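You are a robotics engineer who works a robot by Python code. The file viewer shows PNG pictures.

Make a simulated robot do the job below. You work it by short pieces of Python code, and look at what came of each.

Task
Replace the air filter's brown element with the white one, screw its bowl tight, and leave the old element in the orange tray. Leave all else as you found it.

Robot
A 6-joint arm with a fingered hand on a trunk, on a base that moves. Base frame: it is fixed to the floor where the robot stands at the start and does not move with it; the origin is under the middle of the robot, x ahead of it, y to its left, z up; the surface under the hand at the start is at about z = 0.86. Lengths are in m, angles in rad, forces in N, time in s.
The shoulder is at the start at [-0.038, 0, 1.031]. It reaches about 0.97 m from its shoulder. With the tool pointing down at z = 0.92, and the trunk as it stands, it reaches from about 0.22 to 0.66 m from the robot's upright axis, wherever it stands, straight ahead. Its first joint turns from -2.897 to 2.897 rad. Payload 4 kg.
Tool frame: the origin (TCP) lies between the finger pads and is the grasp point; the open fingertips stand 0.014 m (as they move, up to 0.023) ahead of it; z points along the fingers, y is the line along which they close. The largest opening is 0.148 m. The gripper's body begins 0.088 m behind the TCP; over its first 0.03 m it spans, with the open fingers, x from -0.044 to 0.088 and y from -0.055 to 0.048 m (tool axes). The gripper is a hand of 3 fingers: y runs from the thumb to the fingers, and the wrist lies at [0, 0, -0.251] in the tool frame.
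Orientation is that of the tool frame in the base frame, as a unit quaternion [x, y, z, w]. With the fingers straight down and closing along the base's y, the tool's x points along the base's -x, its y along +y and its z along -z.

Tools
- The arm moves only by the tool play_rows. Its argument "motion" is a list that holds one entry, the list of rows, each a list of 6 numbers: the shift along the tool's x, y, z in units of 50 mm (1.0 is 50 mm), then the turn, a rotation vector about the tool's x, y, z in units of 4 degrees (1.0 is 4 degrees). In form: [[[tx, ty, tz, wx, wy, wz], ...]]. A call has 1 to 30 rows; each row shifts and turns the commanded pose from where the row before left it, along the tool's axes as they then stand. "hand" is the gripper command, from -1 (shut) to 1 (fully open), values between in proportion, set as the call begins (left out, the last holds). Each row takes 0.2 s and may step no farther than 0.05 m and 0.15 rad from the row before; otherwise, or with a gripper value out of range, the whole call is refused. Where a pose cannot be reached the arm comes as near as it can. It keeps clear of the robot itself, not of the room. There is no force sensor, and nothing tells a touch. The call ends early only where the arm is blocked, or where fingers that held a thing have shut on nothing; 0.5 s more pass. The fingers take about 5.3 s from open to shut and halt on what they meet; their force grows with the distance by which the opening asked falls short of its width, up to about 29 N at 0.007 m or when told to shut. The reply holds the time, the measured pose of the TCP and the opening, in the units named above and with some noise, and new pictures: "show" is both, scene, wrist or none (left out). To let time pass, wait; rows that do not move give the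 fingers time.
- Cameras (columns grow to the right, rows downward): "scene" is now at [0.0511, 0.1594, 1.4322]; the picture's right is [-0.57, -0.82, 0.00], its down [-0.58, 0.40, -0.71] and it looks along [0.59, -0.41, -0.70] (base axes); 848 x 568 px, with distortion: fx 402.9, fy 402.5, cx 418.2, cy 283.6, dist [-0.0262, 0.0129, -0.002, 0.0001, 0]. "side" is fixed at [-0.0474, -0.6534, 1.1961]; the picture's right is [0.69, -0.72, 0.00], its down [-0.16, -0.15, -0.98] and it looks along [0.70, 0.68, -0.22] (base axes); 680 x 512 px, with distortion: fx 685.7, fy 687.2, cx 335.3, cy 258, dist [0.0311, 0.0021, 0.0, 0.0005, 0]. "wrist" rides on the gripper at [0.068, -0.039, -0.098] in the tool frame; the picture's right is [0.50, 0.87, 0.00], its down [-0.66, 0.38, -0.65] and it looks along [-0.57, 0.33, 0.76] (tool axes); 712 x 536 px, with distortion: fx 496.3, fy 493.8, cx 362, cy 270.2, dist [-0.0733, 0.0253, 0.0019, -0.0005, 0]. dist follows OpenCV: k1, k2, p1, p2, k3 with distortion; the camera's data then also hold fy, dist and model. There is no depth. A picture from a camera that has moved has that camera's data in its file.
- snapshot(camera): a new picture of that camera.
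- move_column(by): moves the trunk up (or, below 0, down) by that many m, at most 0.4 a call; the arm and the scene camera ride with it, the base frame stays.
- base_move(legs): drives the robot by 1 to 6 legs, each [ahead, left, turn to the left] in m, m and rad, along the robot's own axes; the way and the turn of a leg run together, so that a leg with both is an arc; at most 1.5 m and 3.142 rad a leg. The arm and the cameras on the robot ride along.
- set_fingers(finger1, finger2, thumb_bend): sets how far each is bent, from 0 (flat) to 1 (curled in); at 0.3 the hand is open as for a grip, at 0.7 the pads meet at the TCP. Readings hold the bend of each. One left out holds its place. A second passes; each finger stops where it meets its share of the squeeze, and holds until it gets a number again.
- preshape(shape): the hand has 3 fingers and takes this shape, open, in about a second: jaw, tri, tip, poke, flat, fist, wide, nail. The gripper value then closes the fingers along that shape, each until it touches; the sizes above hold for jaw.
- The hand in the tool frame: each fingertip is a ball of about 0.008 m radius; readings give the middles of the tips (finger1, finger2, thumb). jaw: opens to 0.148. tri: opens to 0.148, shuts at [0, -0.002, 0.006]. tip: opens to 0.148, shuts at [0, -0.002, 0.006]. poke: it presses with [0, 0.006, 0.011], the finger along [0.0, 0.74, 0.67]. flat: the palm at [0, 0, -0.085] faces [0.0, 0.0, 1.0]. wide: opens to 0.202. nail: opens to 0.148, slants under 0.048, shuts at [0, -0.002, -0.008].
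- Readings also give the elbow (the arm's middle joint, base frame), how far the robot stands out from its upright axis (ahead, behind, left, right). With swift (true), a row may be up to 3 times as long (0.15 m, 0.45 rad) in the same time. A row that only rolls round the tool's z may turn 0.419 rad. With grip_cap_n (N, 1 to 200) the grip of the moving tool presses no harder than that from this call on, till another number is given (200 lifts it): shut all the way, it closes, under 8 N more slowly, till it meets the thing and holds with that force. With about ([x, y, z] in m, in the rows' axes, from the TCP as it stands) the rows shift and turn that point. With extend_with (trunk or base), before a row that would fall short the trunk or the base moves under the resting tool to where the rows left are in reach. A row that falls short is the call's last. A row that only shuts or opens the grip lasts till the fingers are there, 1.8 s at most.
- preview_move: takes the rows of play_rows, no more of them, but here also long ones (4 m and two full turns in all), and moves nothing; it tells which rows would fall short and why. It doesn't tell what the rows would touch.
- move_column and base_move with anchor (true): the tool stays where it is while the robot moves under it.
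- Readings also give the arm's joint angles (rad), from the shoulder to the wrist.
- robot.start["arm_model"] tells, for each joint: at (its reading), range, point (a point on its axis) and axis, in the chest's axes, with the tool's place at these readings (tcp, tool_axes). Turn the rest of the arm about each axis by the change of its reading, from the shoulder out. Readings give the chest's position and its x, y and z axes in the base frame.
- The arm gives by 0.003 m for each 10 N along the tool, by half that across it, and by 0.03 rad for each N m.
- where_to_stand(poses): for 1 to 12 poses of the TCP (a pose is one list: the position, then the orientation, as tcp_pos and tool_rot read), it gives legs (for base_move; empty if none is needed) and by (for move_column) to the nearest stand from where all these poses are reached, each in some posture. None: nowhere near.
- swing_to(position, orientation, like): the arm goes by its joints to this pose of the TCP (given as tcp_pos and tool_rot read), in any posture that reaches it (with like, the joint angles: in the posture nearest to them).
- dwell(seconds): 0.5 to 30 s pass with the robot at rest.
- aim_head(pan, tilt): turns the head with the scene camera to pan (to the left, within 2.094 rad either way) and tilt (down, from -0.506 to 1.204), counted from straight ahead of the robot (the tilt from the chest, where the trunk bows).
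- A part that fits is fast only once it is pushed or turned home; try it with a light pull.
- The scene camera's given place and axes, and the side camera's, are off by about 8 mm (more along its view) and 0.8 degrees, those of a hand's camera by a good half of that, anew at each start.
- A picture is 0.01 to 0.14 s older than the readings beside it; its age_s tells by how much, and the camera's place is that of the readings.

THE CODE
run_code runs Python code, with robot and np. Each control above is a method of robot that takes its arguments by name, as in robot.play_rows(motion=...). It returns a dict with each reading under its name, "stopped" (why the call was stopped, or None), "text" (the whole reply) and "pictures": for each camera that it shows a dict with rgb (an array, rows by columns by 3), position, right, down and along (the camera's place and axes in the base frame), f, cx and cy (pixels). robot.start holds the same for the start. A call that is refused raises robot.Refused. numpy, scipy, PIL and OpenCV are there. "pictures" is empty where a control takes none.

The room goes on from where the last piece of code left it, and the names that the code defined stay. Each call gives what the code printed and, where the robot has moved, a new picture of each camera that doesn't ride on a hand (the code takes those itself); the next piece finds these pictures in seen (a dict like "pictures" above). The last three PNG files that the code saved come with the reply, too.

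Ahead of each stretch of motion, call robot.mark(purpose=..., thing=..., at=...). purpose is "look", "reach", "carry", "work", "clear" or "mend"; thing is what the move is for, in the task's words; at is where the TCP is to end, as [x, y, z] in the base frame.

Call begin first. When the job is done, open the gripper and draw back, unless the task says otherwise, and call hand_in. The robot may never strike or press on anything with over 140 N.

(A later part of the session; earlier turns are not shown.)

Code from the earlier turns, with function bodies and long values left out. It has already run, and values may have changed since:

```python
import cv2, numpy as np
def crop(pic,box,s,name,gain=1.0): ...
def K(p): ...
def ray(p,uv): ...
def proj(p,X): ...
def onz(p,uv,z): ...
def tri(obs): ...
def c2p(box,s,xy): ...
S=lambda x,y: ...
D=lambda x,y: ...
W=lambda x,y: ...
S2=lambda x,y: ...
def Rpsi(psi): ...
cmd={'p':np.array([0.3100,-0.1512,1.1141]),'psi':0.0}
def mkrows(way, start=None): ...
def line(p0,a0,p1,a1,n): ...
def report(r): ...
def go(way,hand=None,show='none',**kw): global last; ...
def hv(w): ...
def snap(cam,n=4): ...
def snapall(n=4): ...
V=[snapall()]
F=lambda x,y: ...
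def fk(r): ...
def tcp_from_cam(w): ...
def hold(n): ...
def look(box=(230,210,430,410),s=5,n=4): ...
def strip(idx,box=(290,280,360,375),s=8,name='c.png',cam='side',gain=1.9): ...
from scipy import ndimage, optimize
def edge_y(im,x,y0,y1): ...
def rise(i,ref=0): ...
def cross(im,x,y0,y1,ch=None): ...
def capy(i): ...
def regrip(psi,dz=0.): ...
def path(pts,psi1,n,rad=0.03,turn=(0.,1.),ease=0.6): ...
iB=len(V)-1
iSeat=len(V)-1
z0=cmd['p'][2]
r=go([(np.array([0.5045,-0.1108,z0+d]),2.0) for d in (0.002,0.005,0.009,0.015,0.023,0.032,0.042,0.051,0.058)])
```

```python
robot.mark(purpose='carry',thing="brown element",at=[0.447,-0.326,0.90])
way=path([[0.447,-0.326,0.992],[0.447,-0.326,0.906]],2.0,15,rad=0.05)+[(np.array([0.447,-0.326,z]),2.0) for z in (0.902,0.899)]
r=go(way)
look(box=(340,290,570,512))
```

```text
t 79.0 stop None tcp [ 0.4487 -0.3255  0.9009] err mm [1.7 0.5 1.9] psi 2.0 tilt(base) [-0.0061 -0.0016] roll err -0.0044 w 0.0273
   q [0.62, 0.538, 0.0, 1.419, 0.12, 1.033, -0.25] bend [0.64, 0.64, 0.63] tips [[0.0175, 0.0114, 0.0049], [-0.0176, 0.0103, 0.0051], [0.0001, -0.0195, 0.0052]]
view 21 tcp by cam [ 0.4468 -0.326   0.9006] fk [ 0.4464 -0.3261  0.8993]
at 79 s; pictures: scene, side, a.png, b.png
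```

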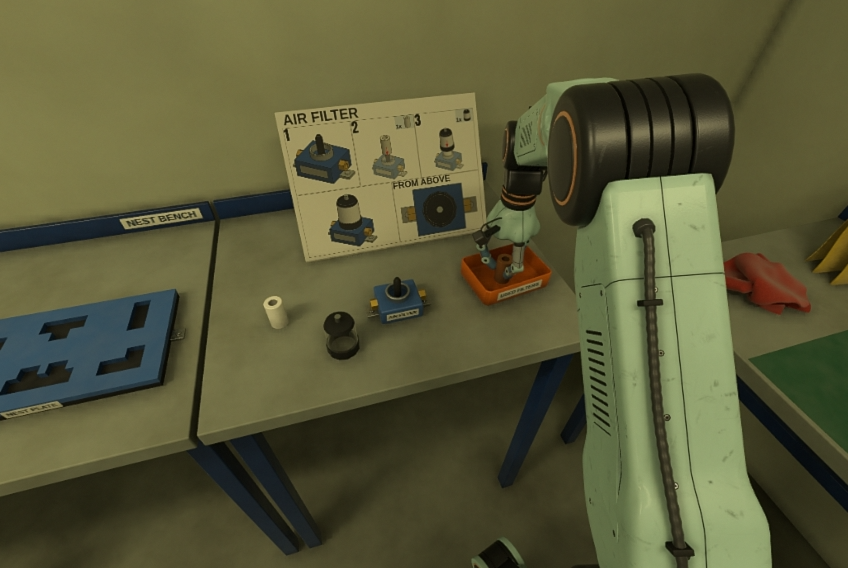

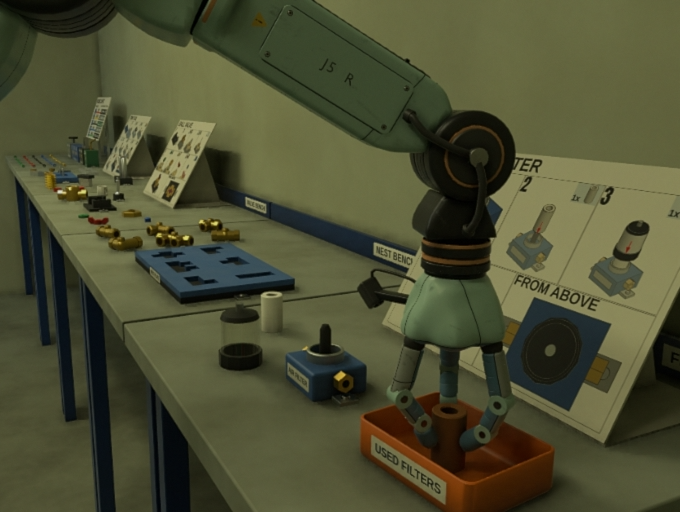

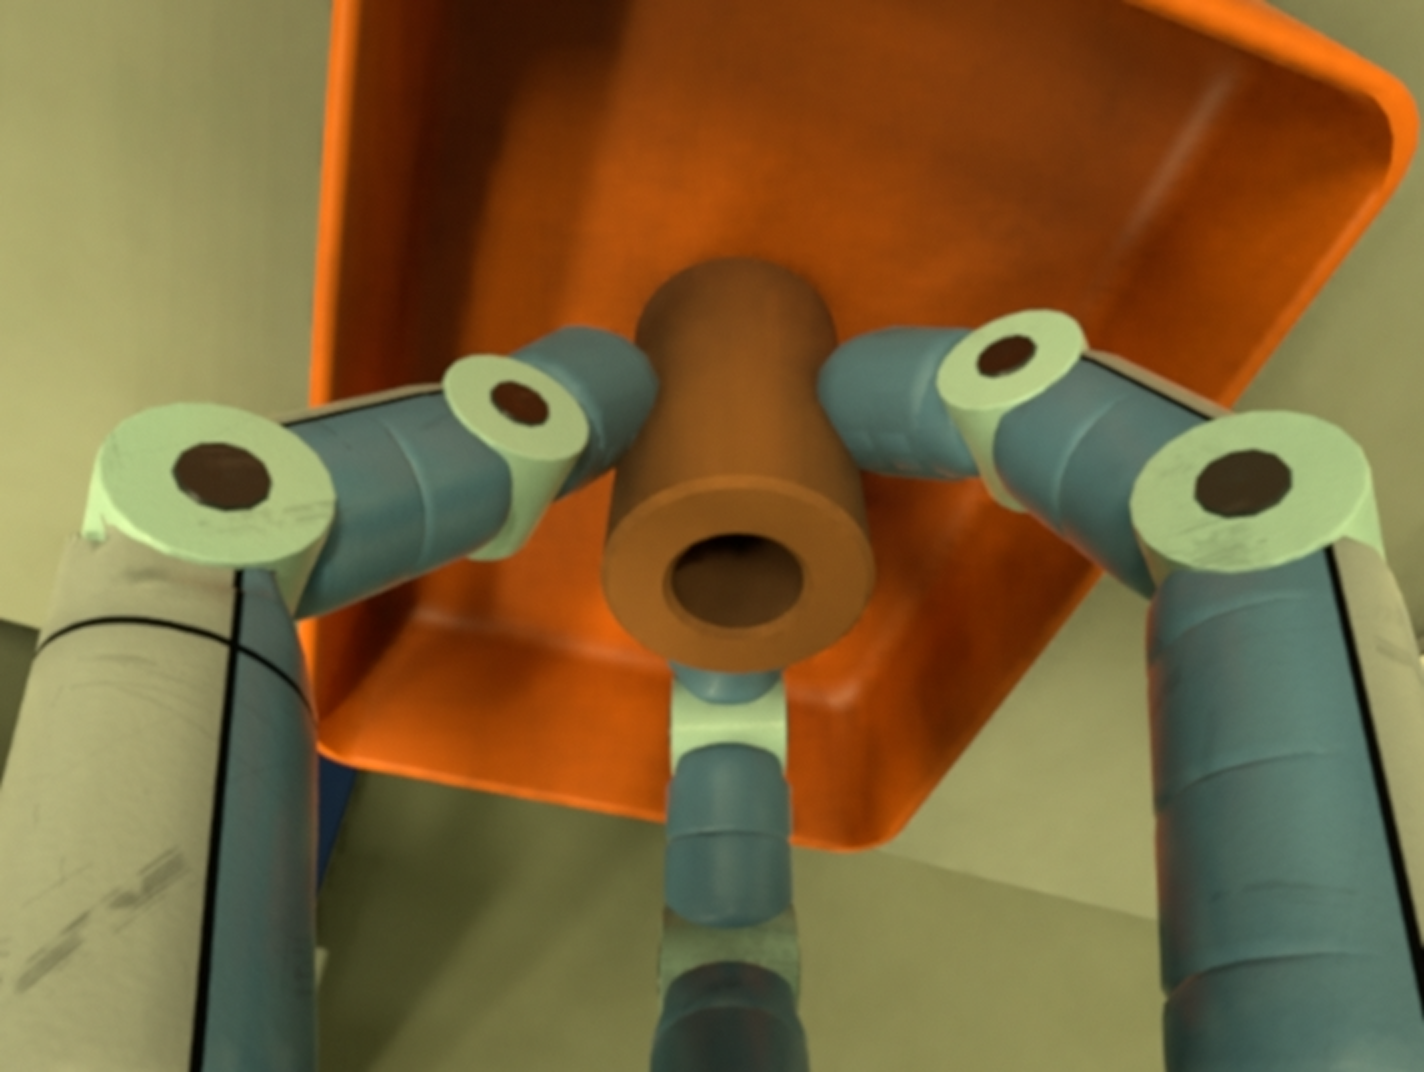

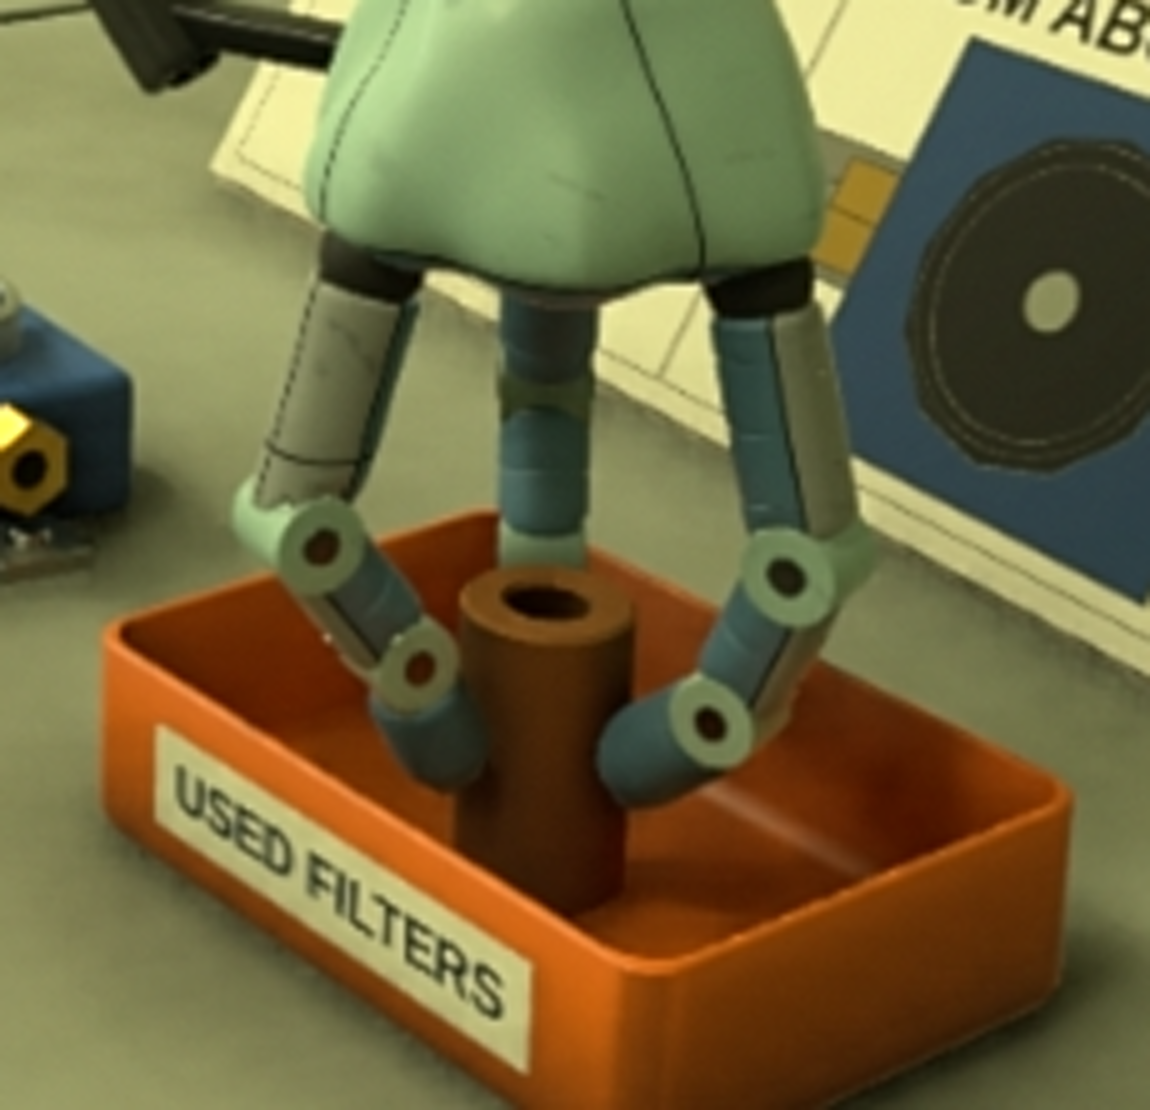

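```python
robot.mark(purpose='clear',thing="brown element",at=[0.447,-0.326,0.95])
r=go(hold(1),hand=hv(0.05))
robot.mark(purpose='reach',thing="white element",at=[0.5935,0.0898,0.899])
way=path([[0.447,-0.326,0.99],[0.5935,0.0898,0.99],[0.5935,0.0898,0.899]],2.0,24,rad=0.05)
pv=robot.preview_move(motion=[mkrows(way)]);print(pv['text'])
if pv['text'].startswith('every row'):
    r=go(way,hand=hv(0.056))
    look(box=(180,200,380,400))
```

```text
t 80.0 stop None tcp [ 0.4471 -0.3265  0.898 ] err mm [ 0.1 -0.5 -1. ] psi 2.0 tilt(base) [-0.0034 -0.0022] roll err -0.0044 w 0.0513
   q [0.62, 0.539, 0.0, 1.421, 0.12, 1.031, -0.25] bend [0.56, 0.56, 0.56] tips [[0.0291, 0.0176, 0.0049], [-0.0289, 0.0174, 0.0068], [0.0003, -0.0329, 0.0061]]
every row is in reach
fingertips at the last pose, as now bent (base frame): [[0.621, 0.11, 0.894], [0.597, 0.057, 0.893], [0.563, 0.104, 0.893]]
t 85.3 stop None tcp [0.5923 0.0897 0.8988] err mm [-1.2 -0.1 -0.2] psi 2.0 tilt(base) [0. 0.] roll err -0.0061 w 0.0566
   q [-0.15, 0.656, 0.0, 1.141, -0.031, 1.157, 0.586] bend [0.55, 0.55, 0.55] tips [[0.0313, 0.018, 0.0047], [-0.0313, 0.0184, 0.0057], [0.0004, -0.0354, 0.0063]]
view 22 tcp by cam [0.5896 0.0917 0.8985] fk [0.592  0.0902 0.8983]
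at 85 s; pictures: scene, side, a.png, b.png
```

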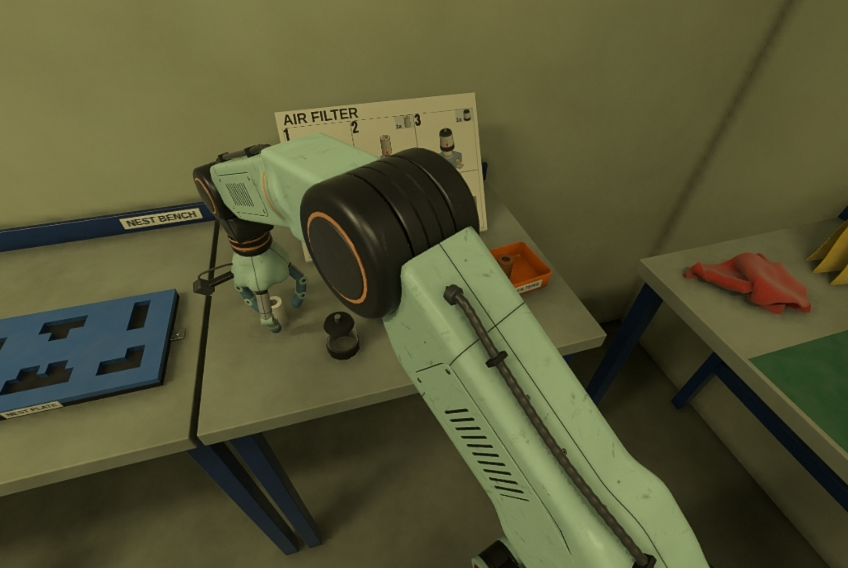

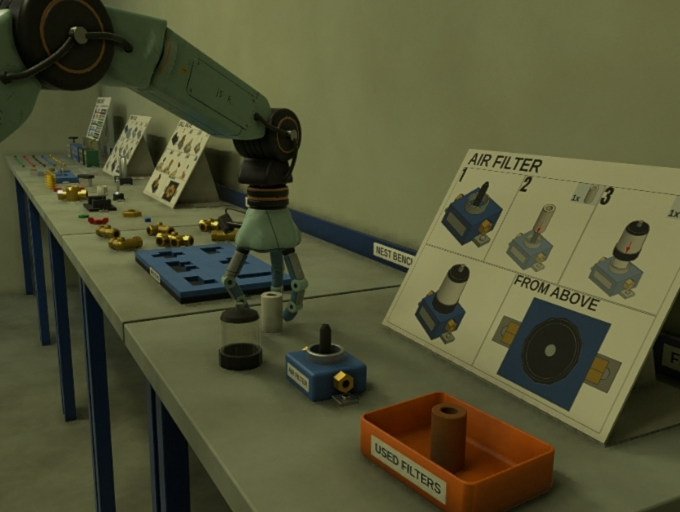

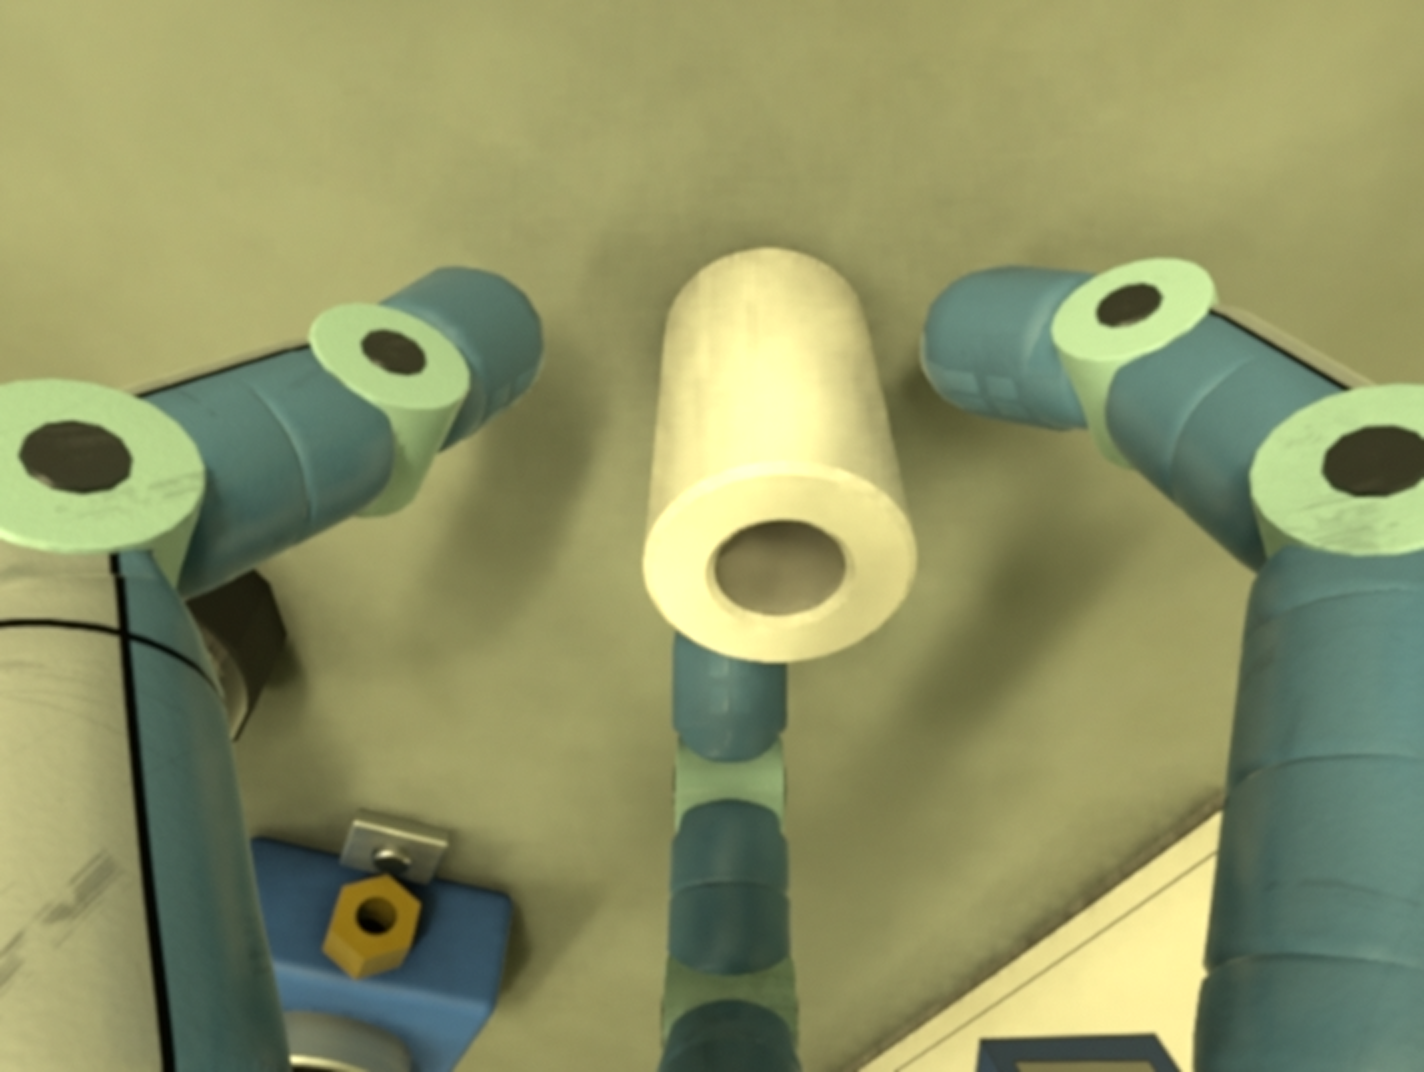

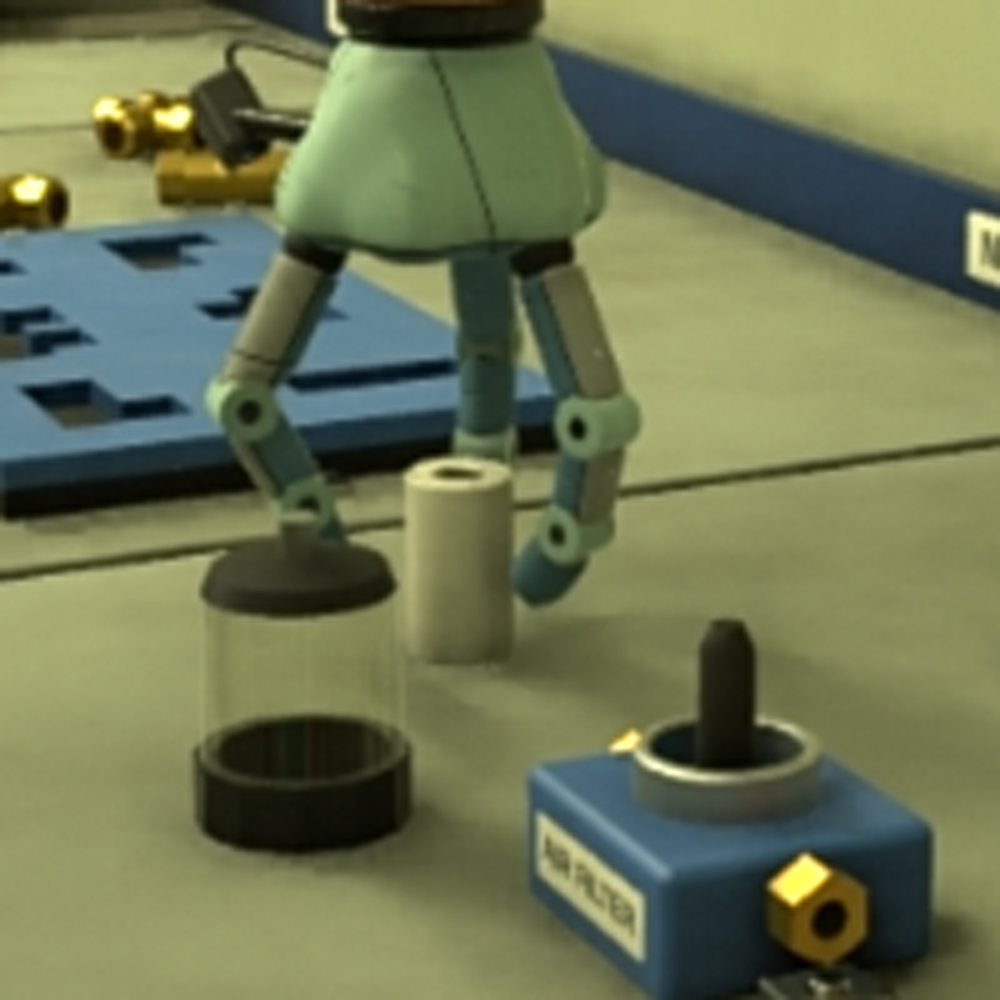

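```python
p=cmd['p']+[0.0054,0.0003,0]
r=go(line(cmd['p'],2.0,p,2.0,2),hand=hv(0.042))
V.append(snapall()); crop(V[-1]['wrist'],(0,0,712,536),2,'c.png',1.5)
def hole(i):
    g=V[i]['wrist']['rgb'].mean(-1); sub=g[245:325,320:420]; m=sub<0.8*np.percentile(sub,70)
    lab,n=ndimage.label(m); best=None
    for k in range(1,n+1):
        ys,xs=np.nonzero(lab==k)
        if xs.min()>0 and ys.min()>0 and xs.max()<99 and ys.max()<79 and len(xs)>500: best=((xs.mean()+320+.5)*2,(ys.mean()+245+.5)*2,len(xs))
    return best
h=hole(len(V)-1); print(hole(22),h)
if h and abs(h[0]-734)<18:
    r=go(hold(1),hand=-1,grip_cap_n=20)
look(box=(180,200,380,400))
```

```text
t 86.1 stop None tcp [0.5992 0.0914 0.8991] err mm [0.3 1.3 0.1] psi 2.0 tilt(base) [0. 0.] roll err -0.0061 w 0.0406
   q [-0.15, 0.675, 0.0, 1.105, -0.031, 1.176, 0.585] bend [0.63, 0.63, 0.6] tips [[0.0199, 0.0123, 0.0028], [-0.02, 0.0113, 0.0036], [0.0004, -0.0244, 0.0036]]
None (np.float64(730.8481397114655), np.float64(564.6742596810934), 2634)
t 87.2 stop None tcp [0.5991 0.0914 0.899 ] err mm [0.2 1.3 0. ] psi 2.0 tilt(base) [0. 0.] roll err -0.0061 w 0.0326
   q [-0.15, 0.675, 0.0, 1.105, -0.031, 1.176, 0.585] bend [0.64, 0.64, 0.62] tips [[0.0171, 0.0101, 0.0045], [-0.0187, 0.0098, 0.0038], [0.0008, -0.021, 0.0034]]
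view 24 tcp by cam [0.5961 0.0926 0.8989] fk [0.5973 0.0909 0.8982]
at 87 s; pictures: scene, side, c.png, a.png, b.png
```

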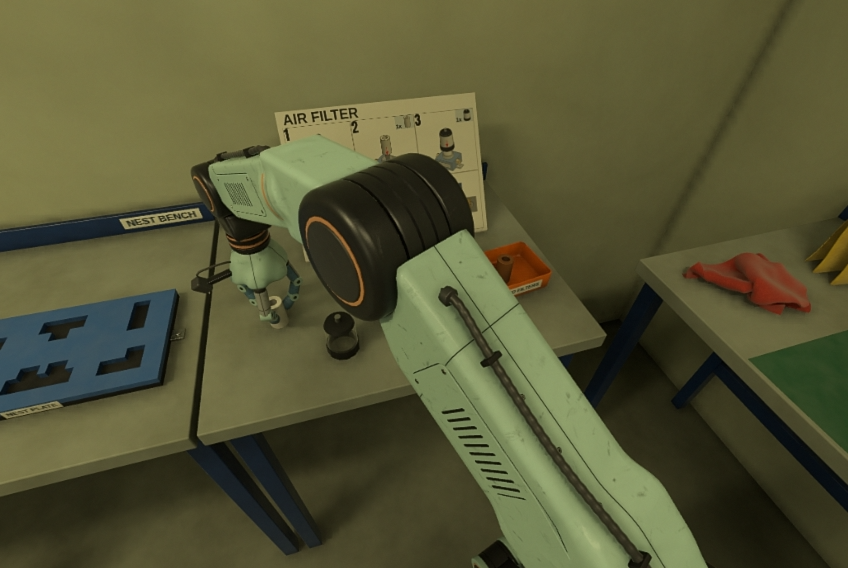

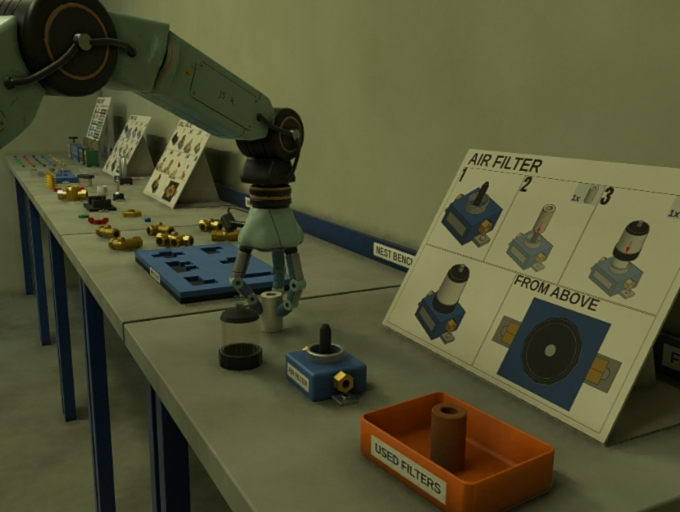

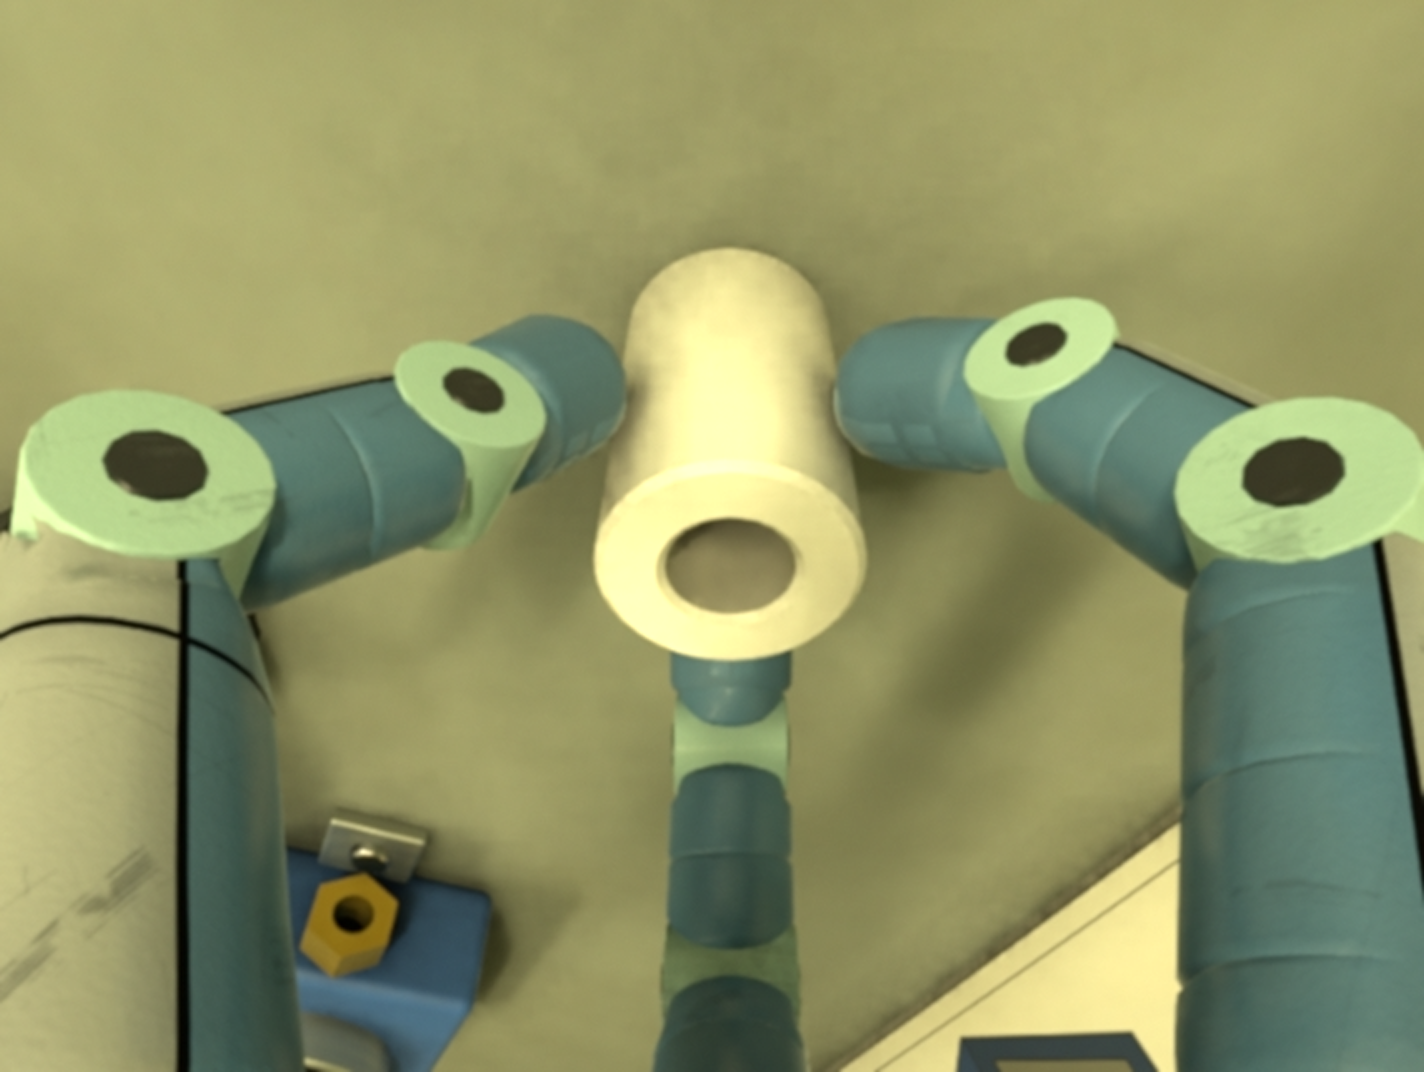

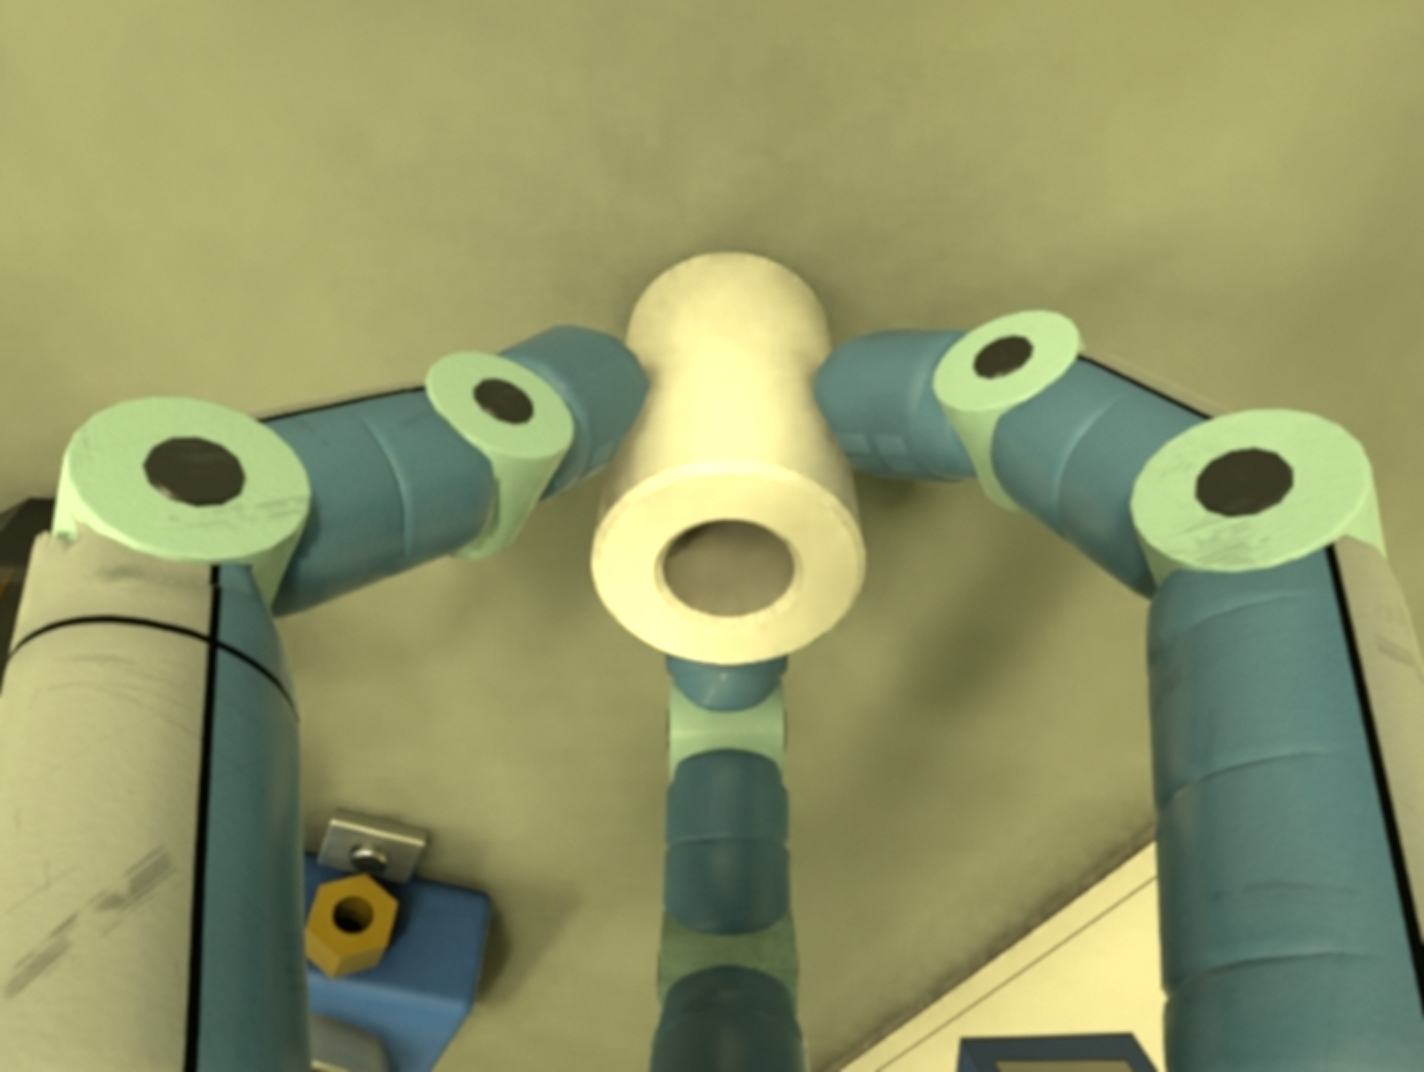

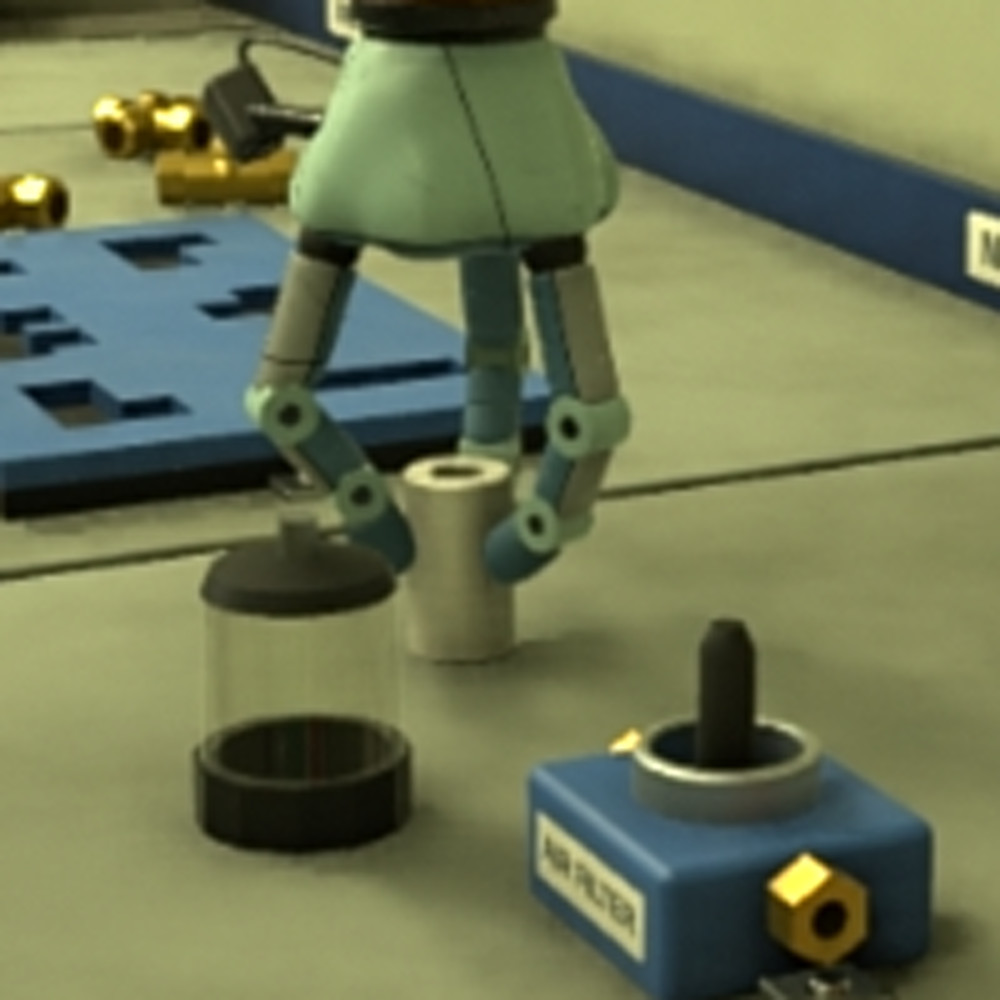

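```python
r=robot.dwell(seconds=0.5); last=r; report(r)
look(box=(180,200,380,400))
```

```text
t 87.7 stop None tcp [0.5991 0.0914 0.899 ] err mm [0.2 1.3 0. ] psi 2.0 tilt(base) [0. 0.] roll err -0.0061 w 0.0323
   q [-0.15, 0.675, 0.0, 1.105, -0.031, 1.176, 0.585] bend [0.64, 0.64, 0.62] tips [[0.0171, 0.0101, 0.0045], [-0.0187, 0.0098, 0.0038], [0.0008, -0.021, 0.0034]]
view 25 tcp by cam [0.5961 0.0926 0.8989] fk [0.5973 0.0909 0.8982]
at 88 s; pictures: scene, side, a.png, b.png
```

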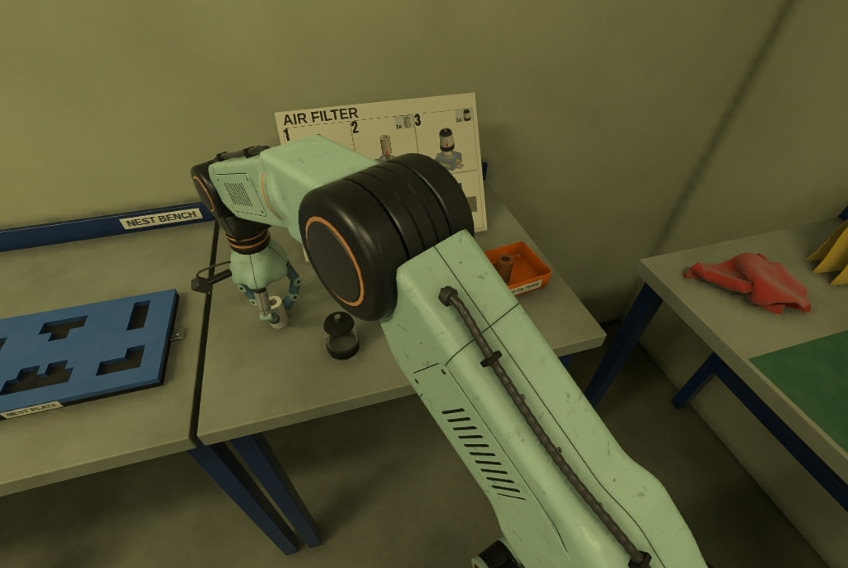

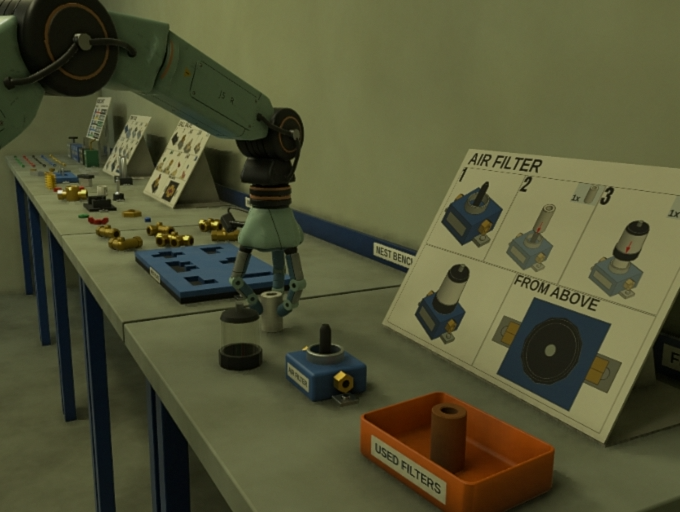

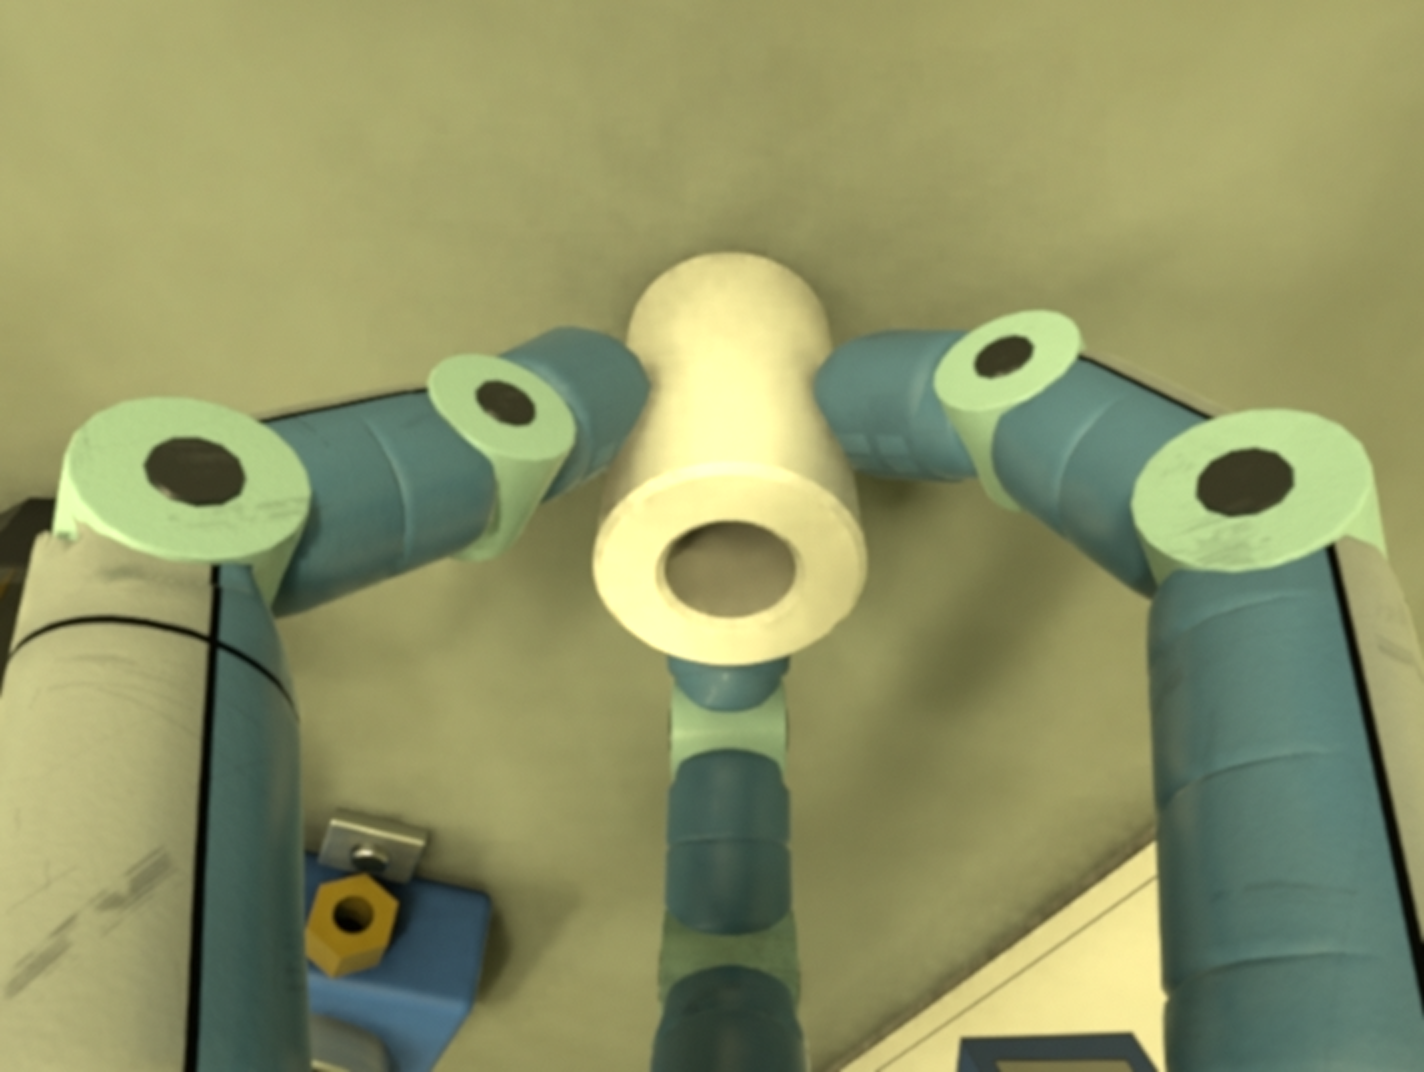

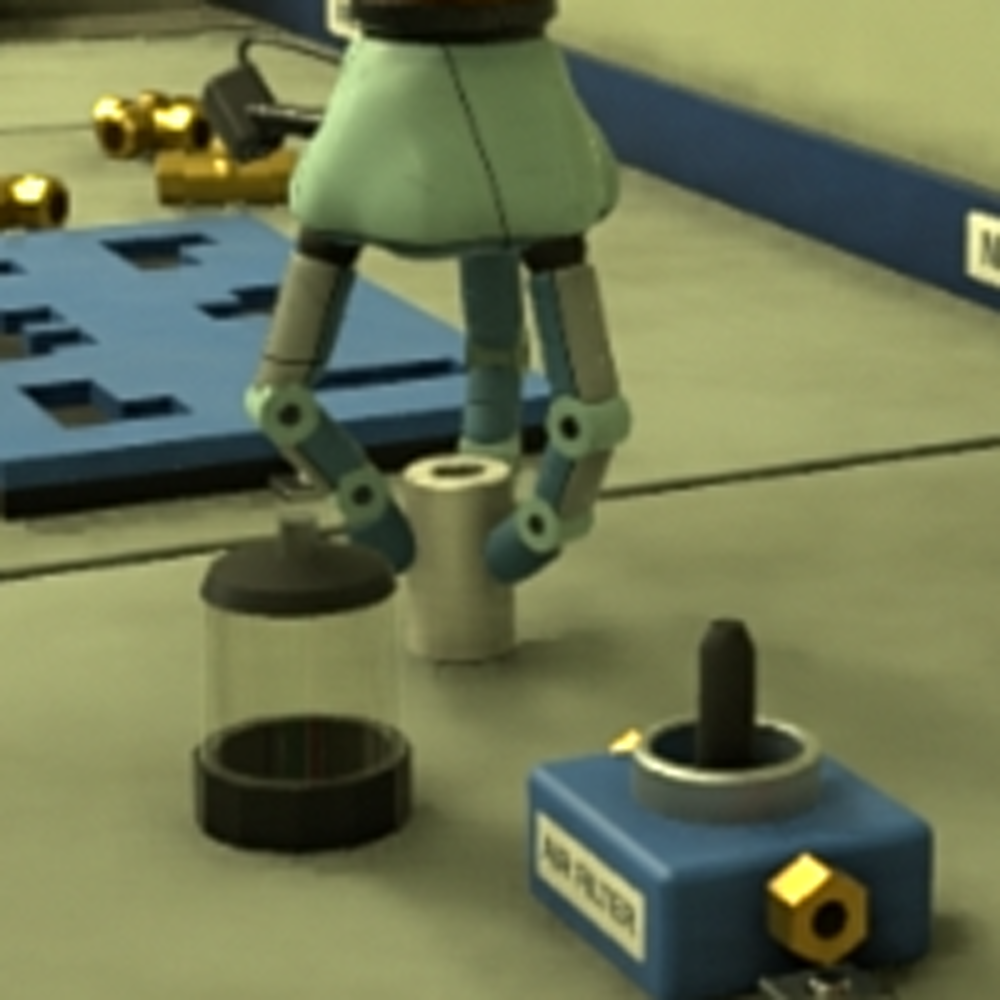

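```python
robot.mark(purpose='carry',thing="white element",at=[0.505,-0.111,0.932])
x,y,_=cmd['p']
way=path([[x,y,1.0],[0.505,-0.111,1.0],[0.505,-0.111,0.984]],2.0,17,rad=[0.05,0.016],ease=0.8)
r=go(way)
look(box=(230,190,430,410)); strip([20,len(V)-1],box=(295,255,355,375),s=9)
```

```text
t 91.6 stop None tcp [ 0.5057 -0.1094  0.9822] err mm [ 0.7  1.6 -1.8] psi 2.0 tilt(base) [-0.0017 -0.0011] roll err -0.0044 w 0.0325
   q [0.216, 0.349, 0.0, 1.445, 0.044, 1.164, 0.195] bend [0.64, 0.64, 0.62] tips [[0.018, 0.0094, 0.0037], [-0.0162, 0.0099, 0.0036], [0.0008, -0.021, 0.0034]]
view 26 tcp by cam [ 0.5072 -0.1082  0.983 ] fk [ 0.506  -0.1091  0.982 ]
at 92 s; pictures: scene, side, a.png, b.png, c.png
```

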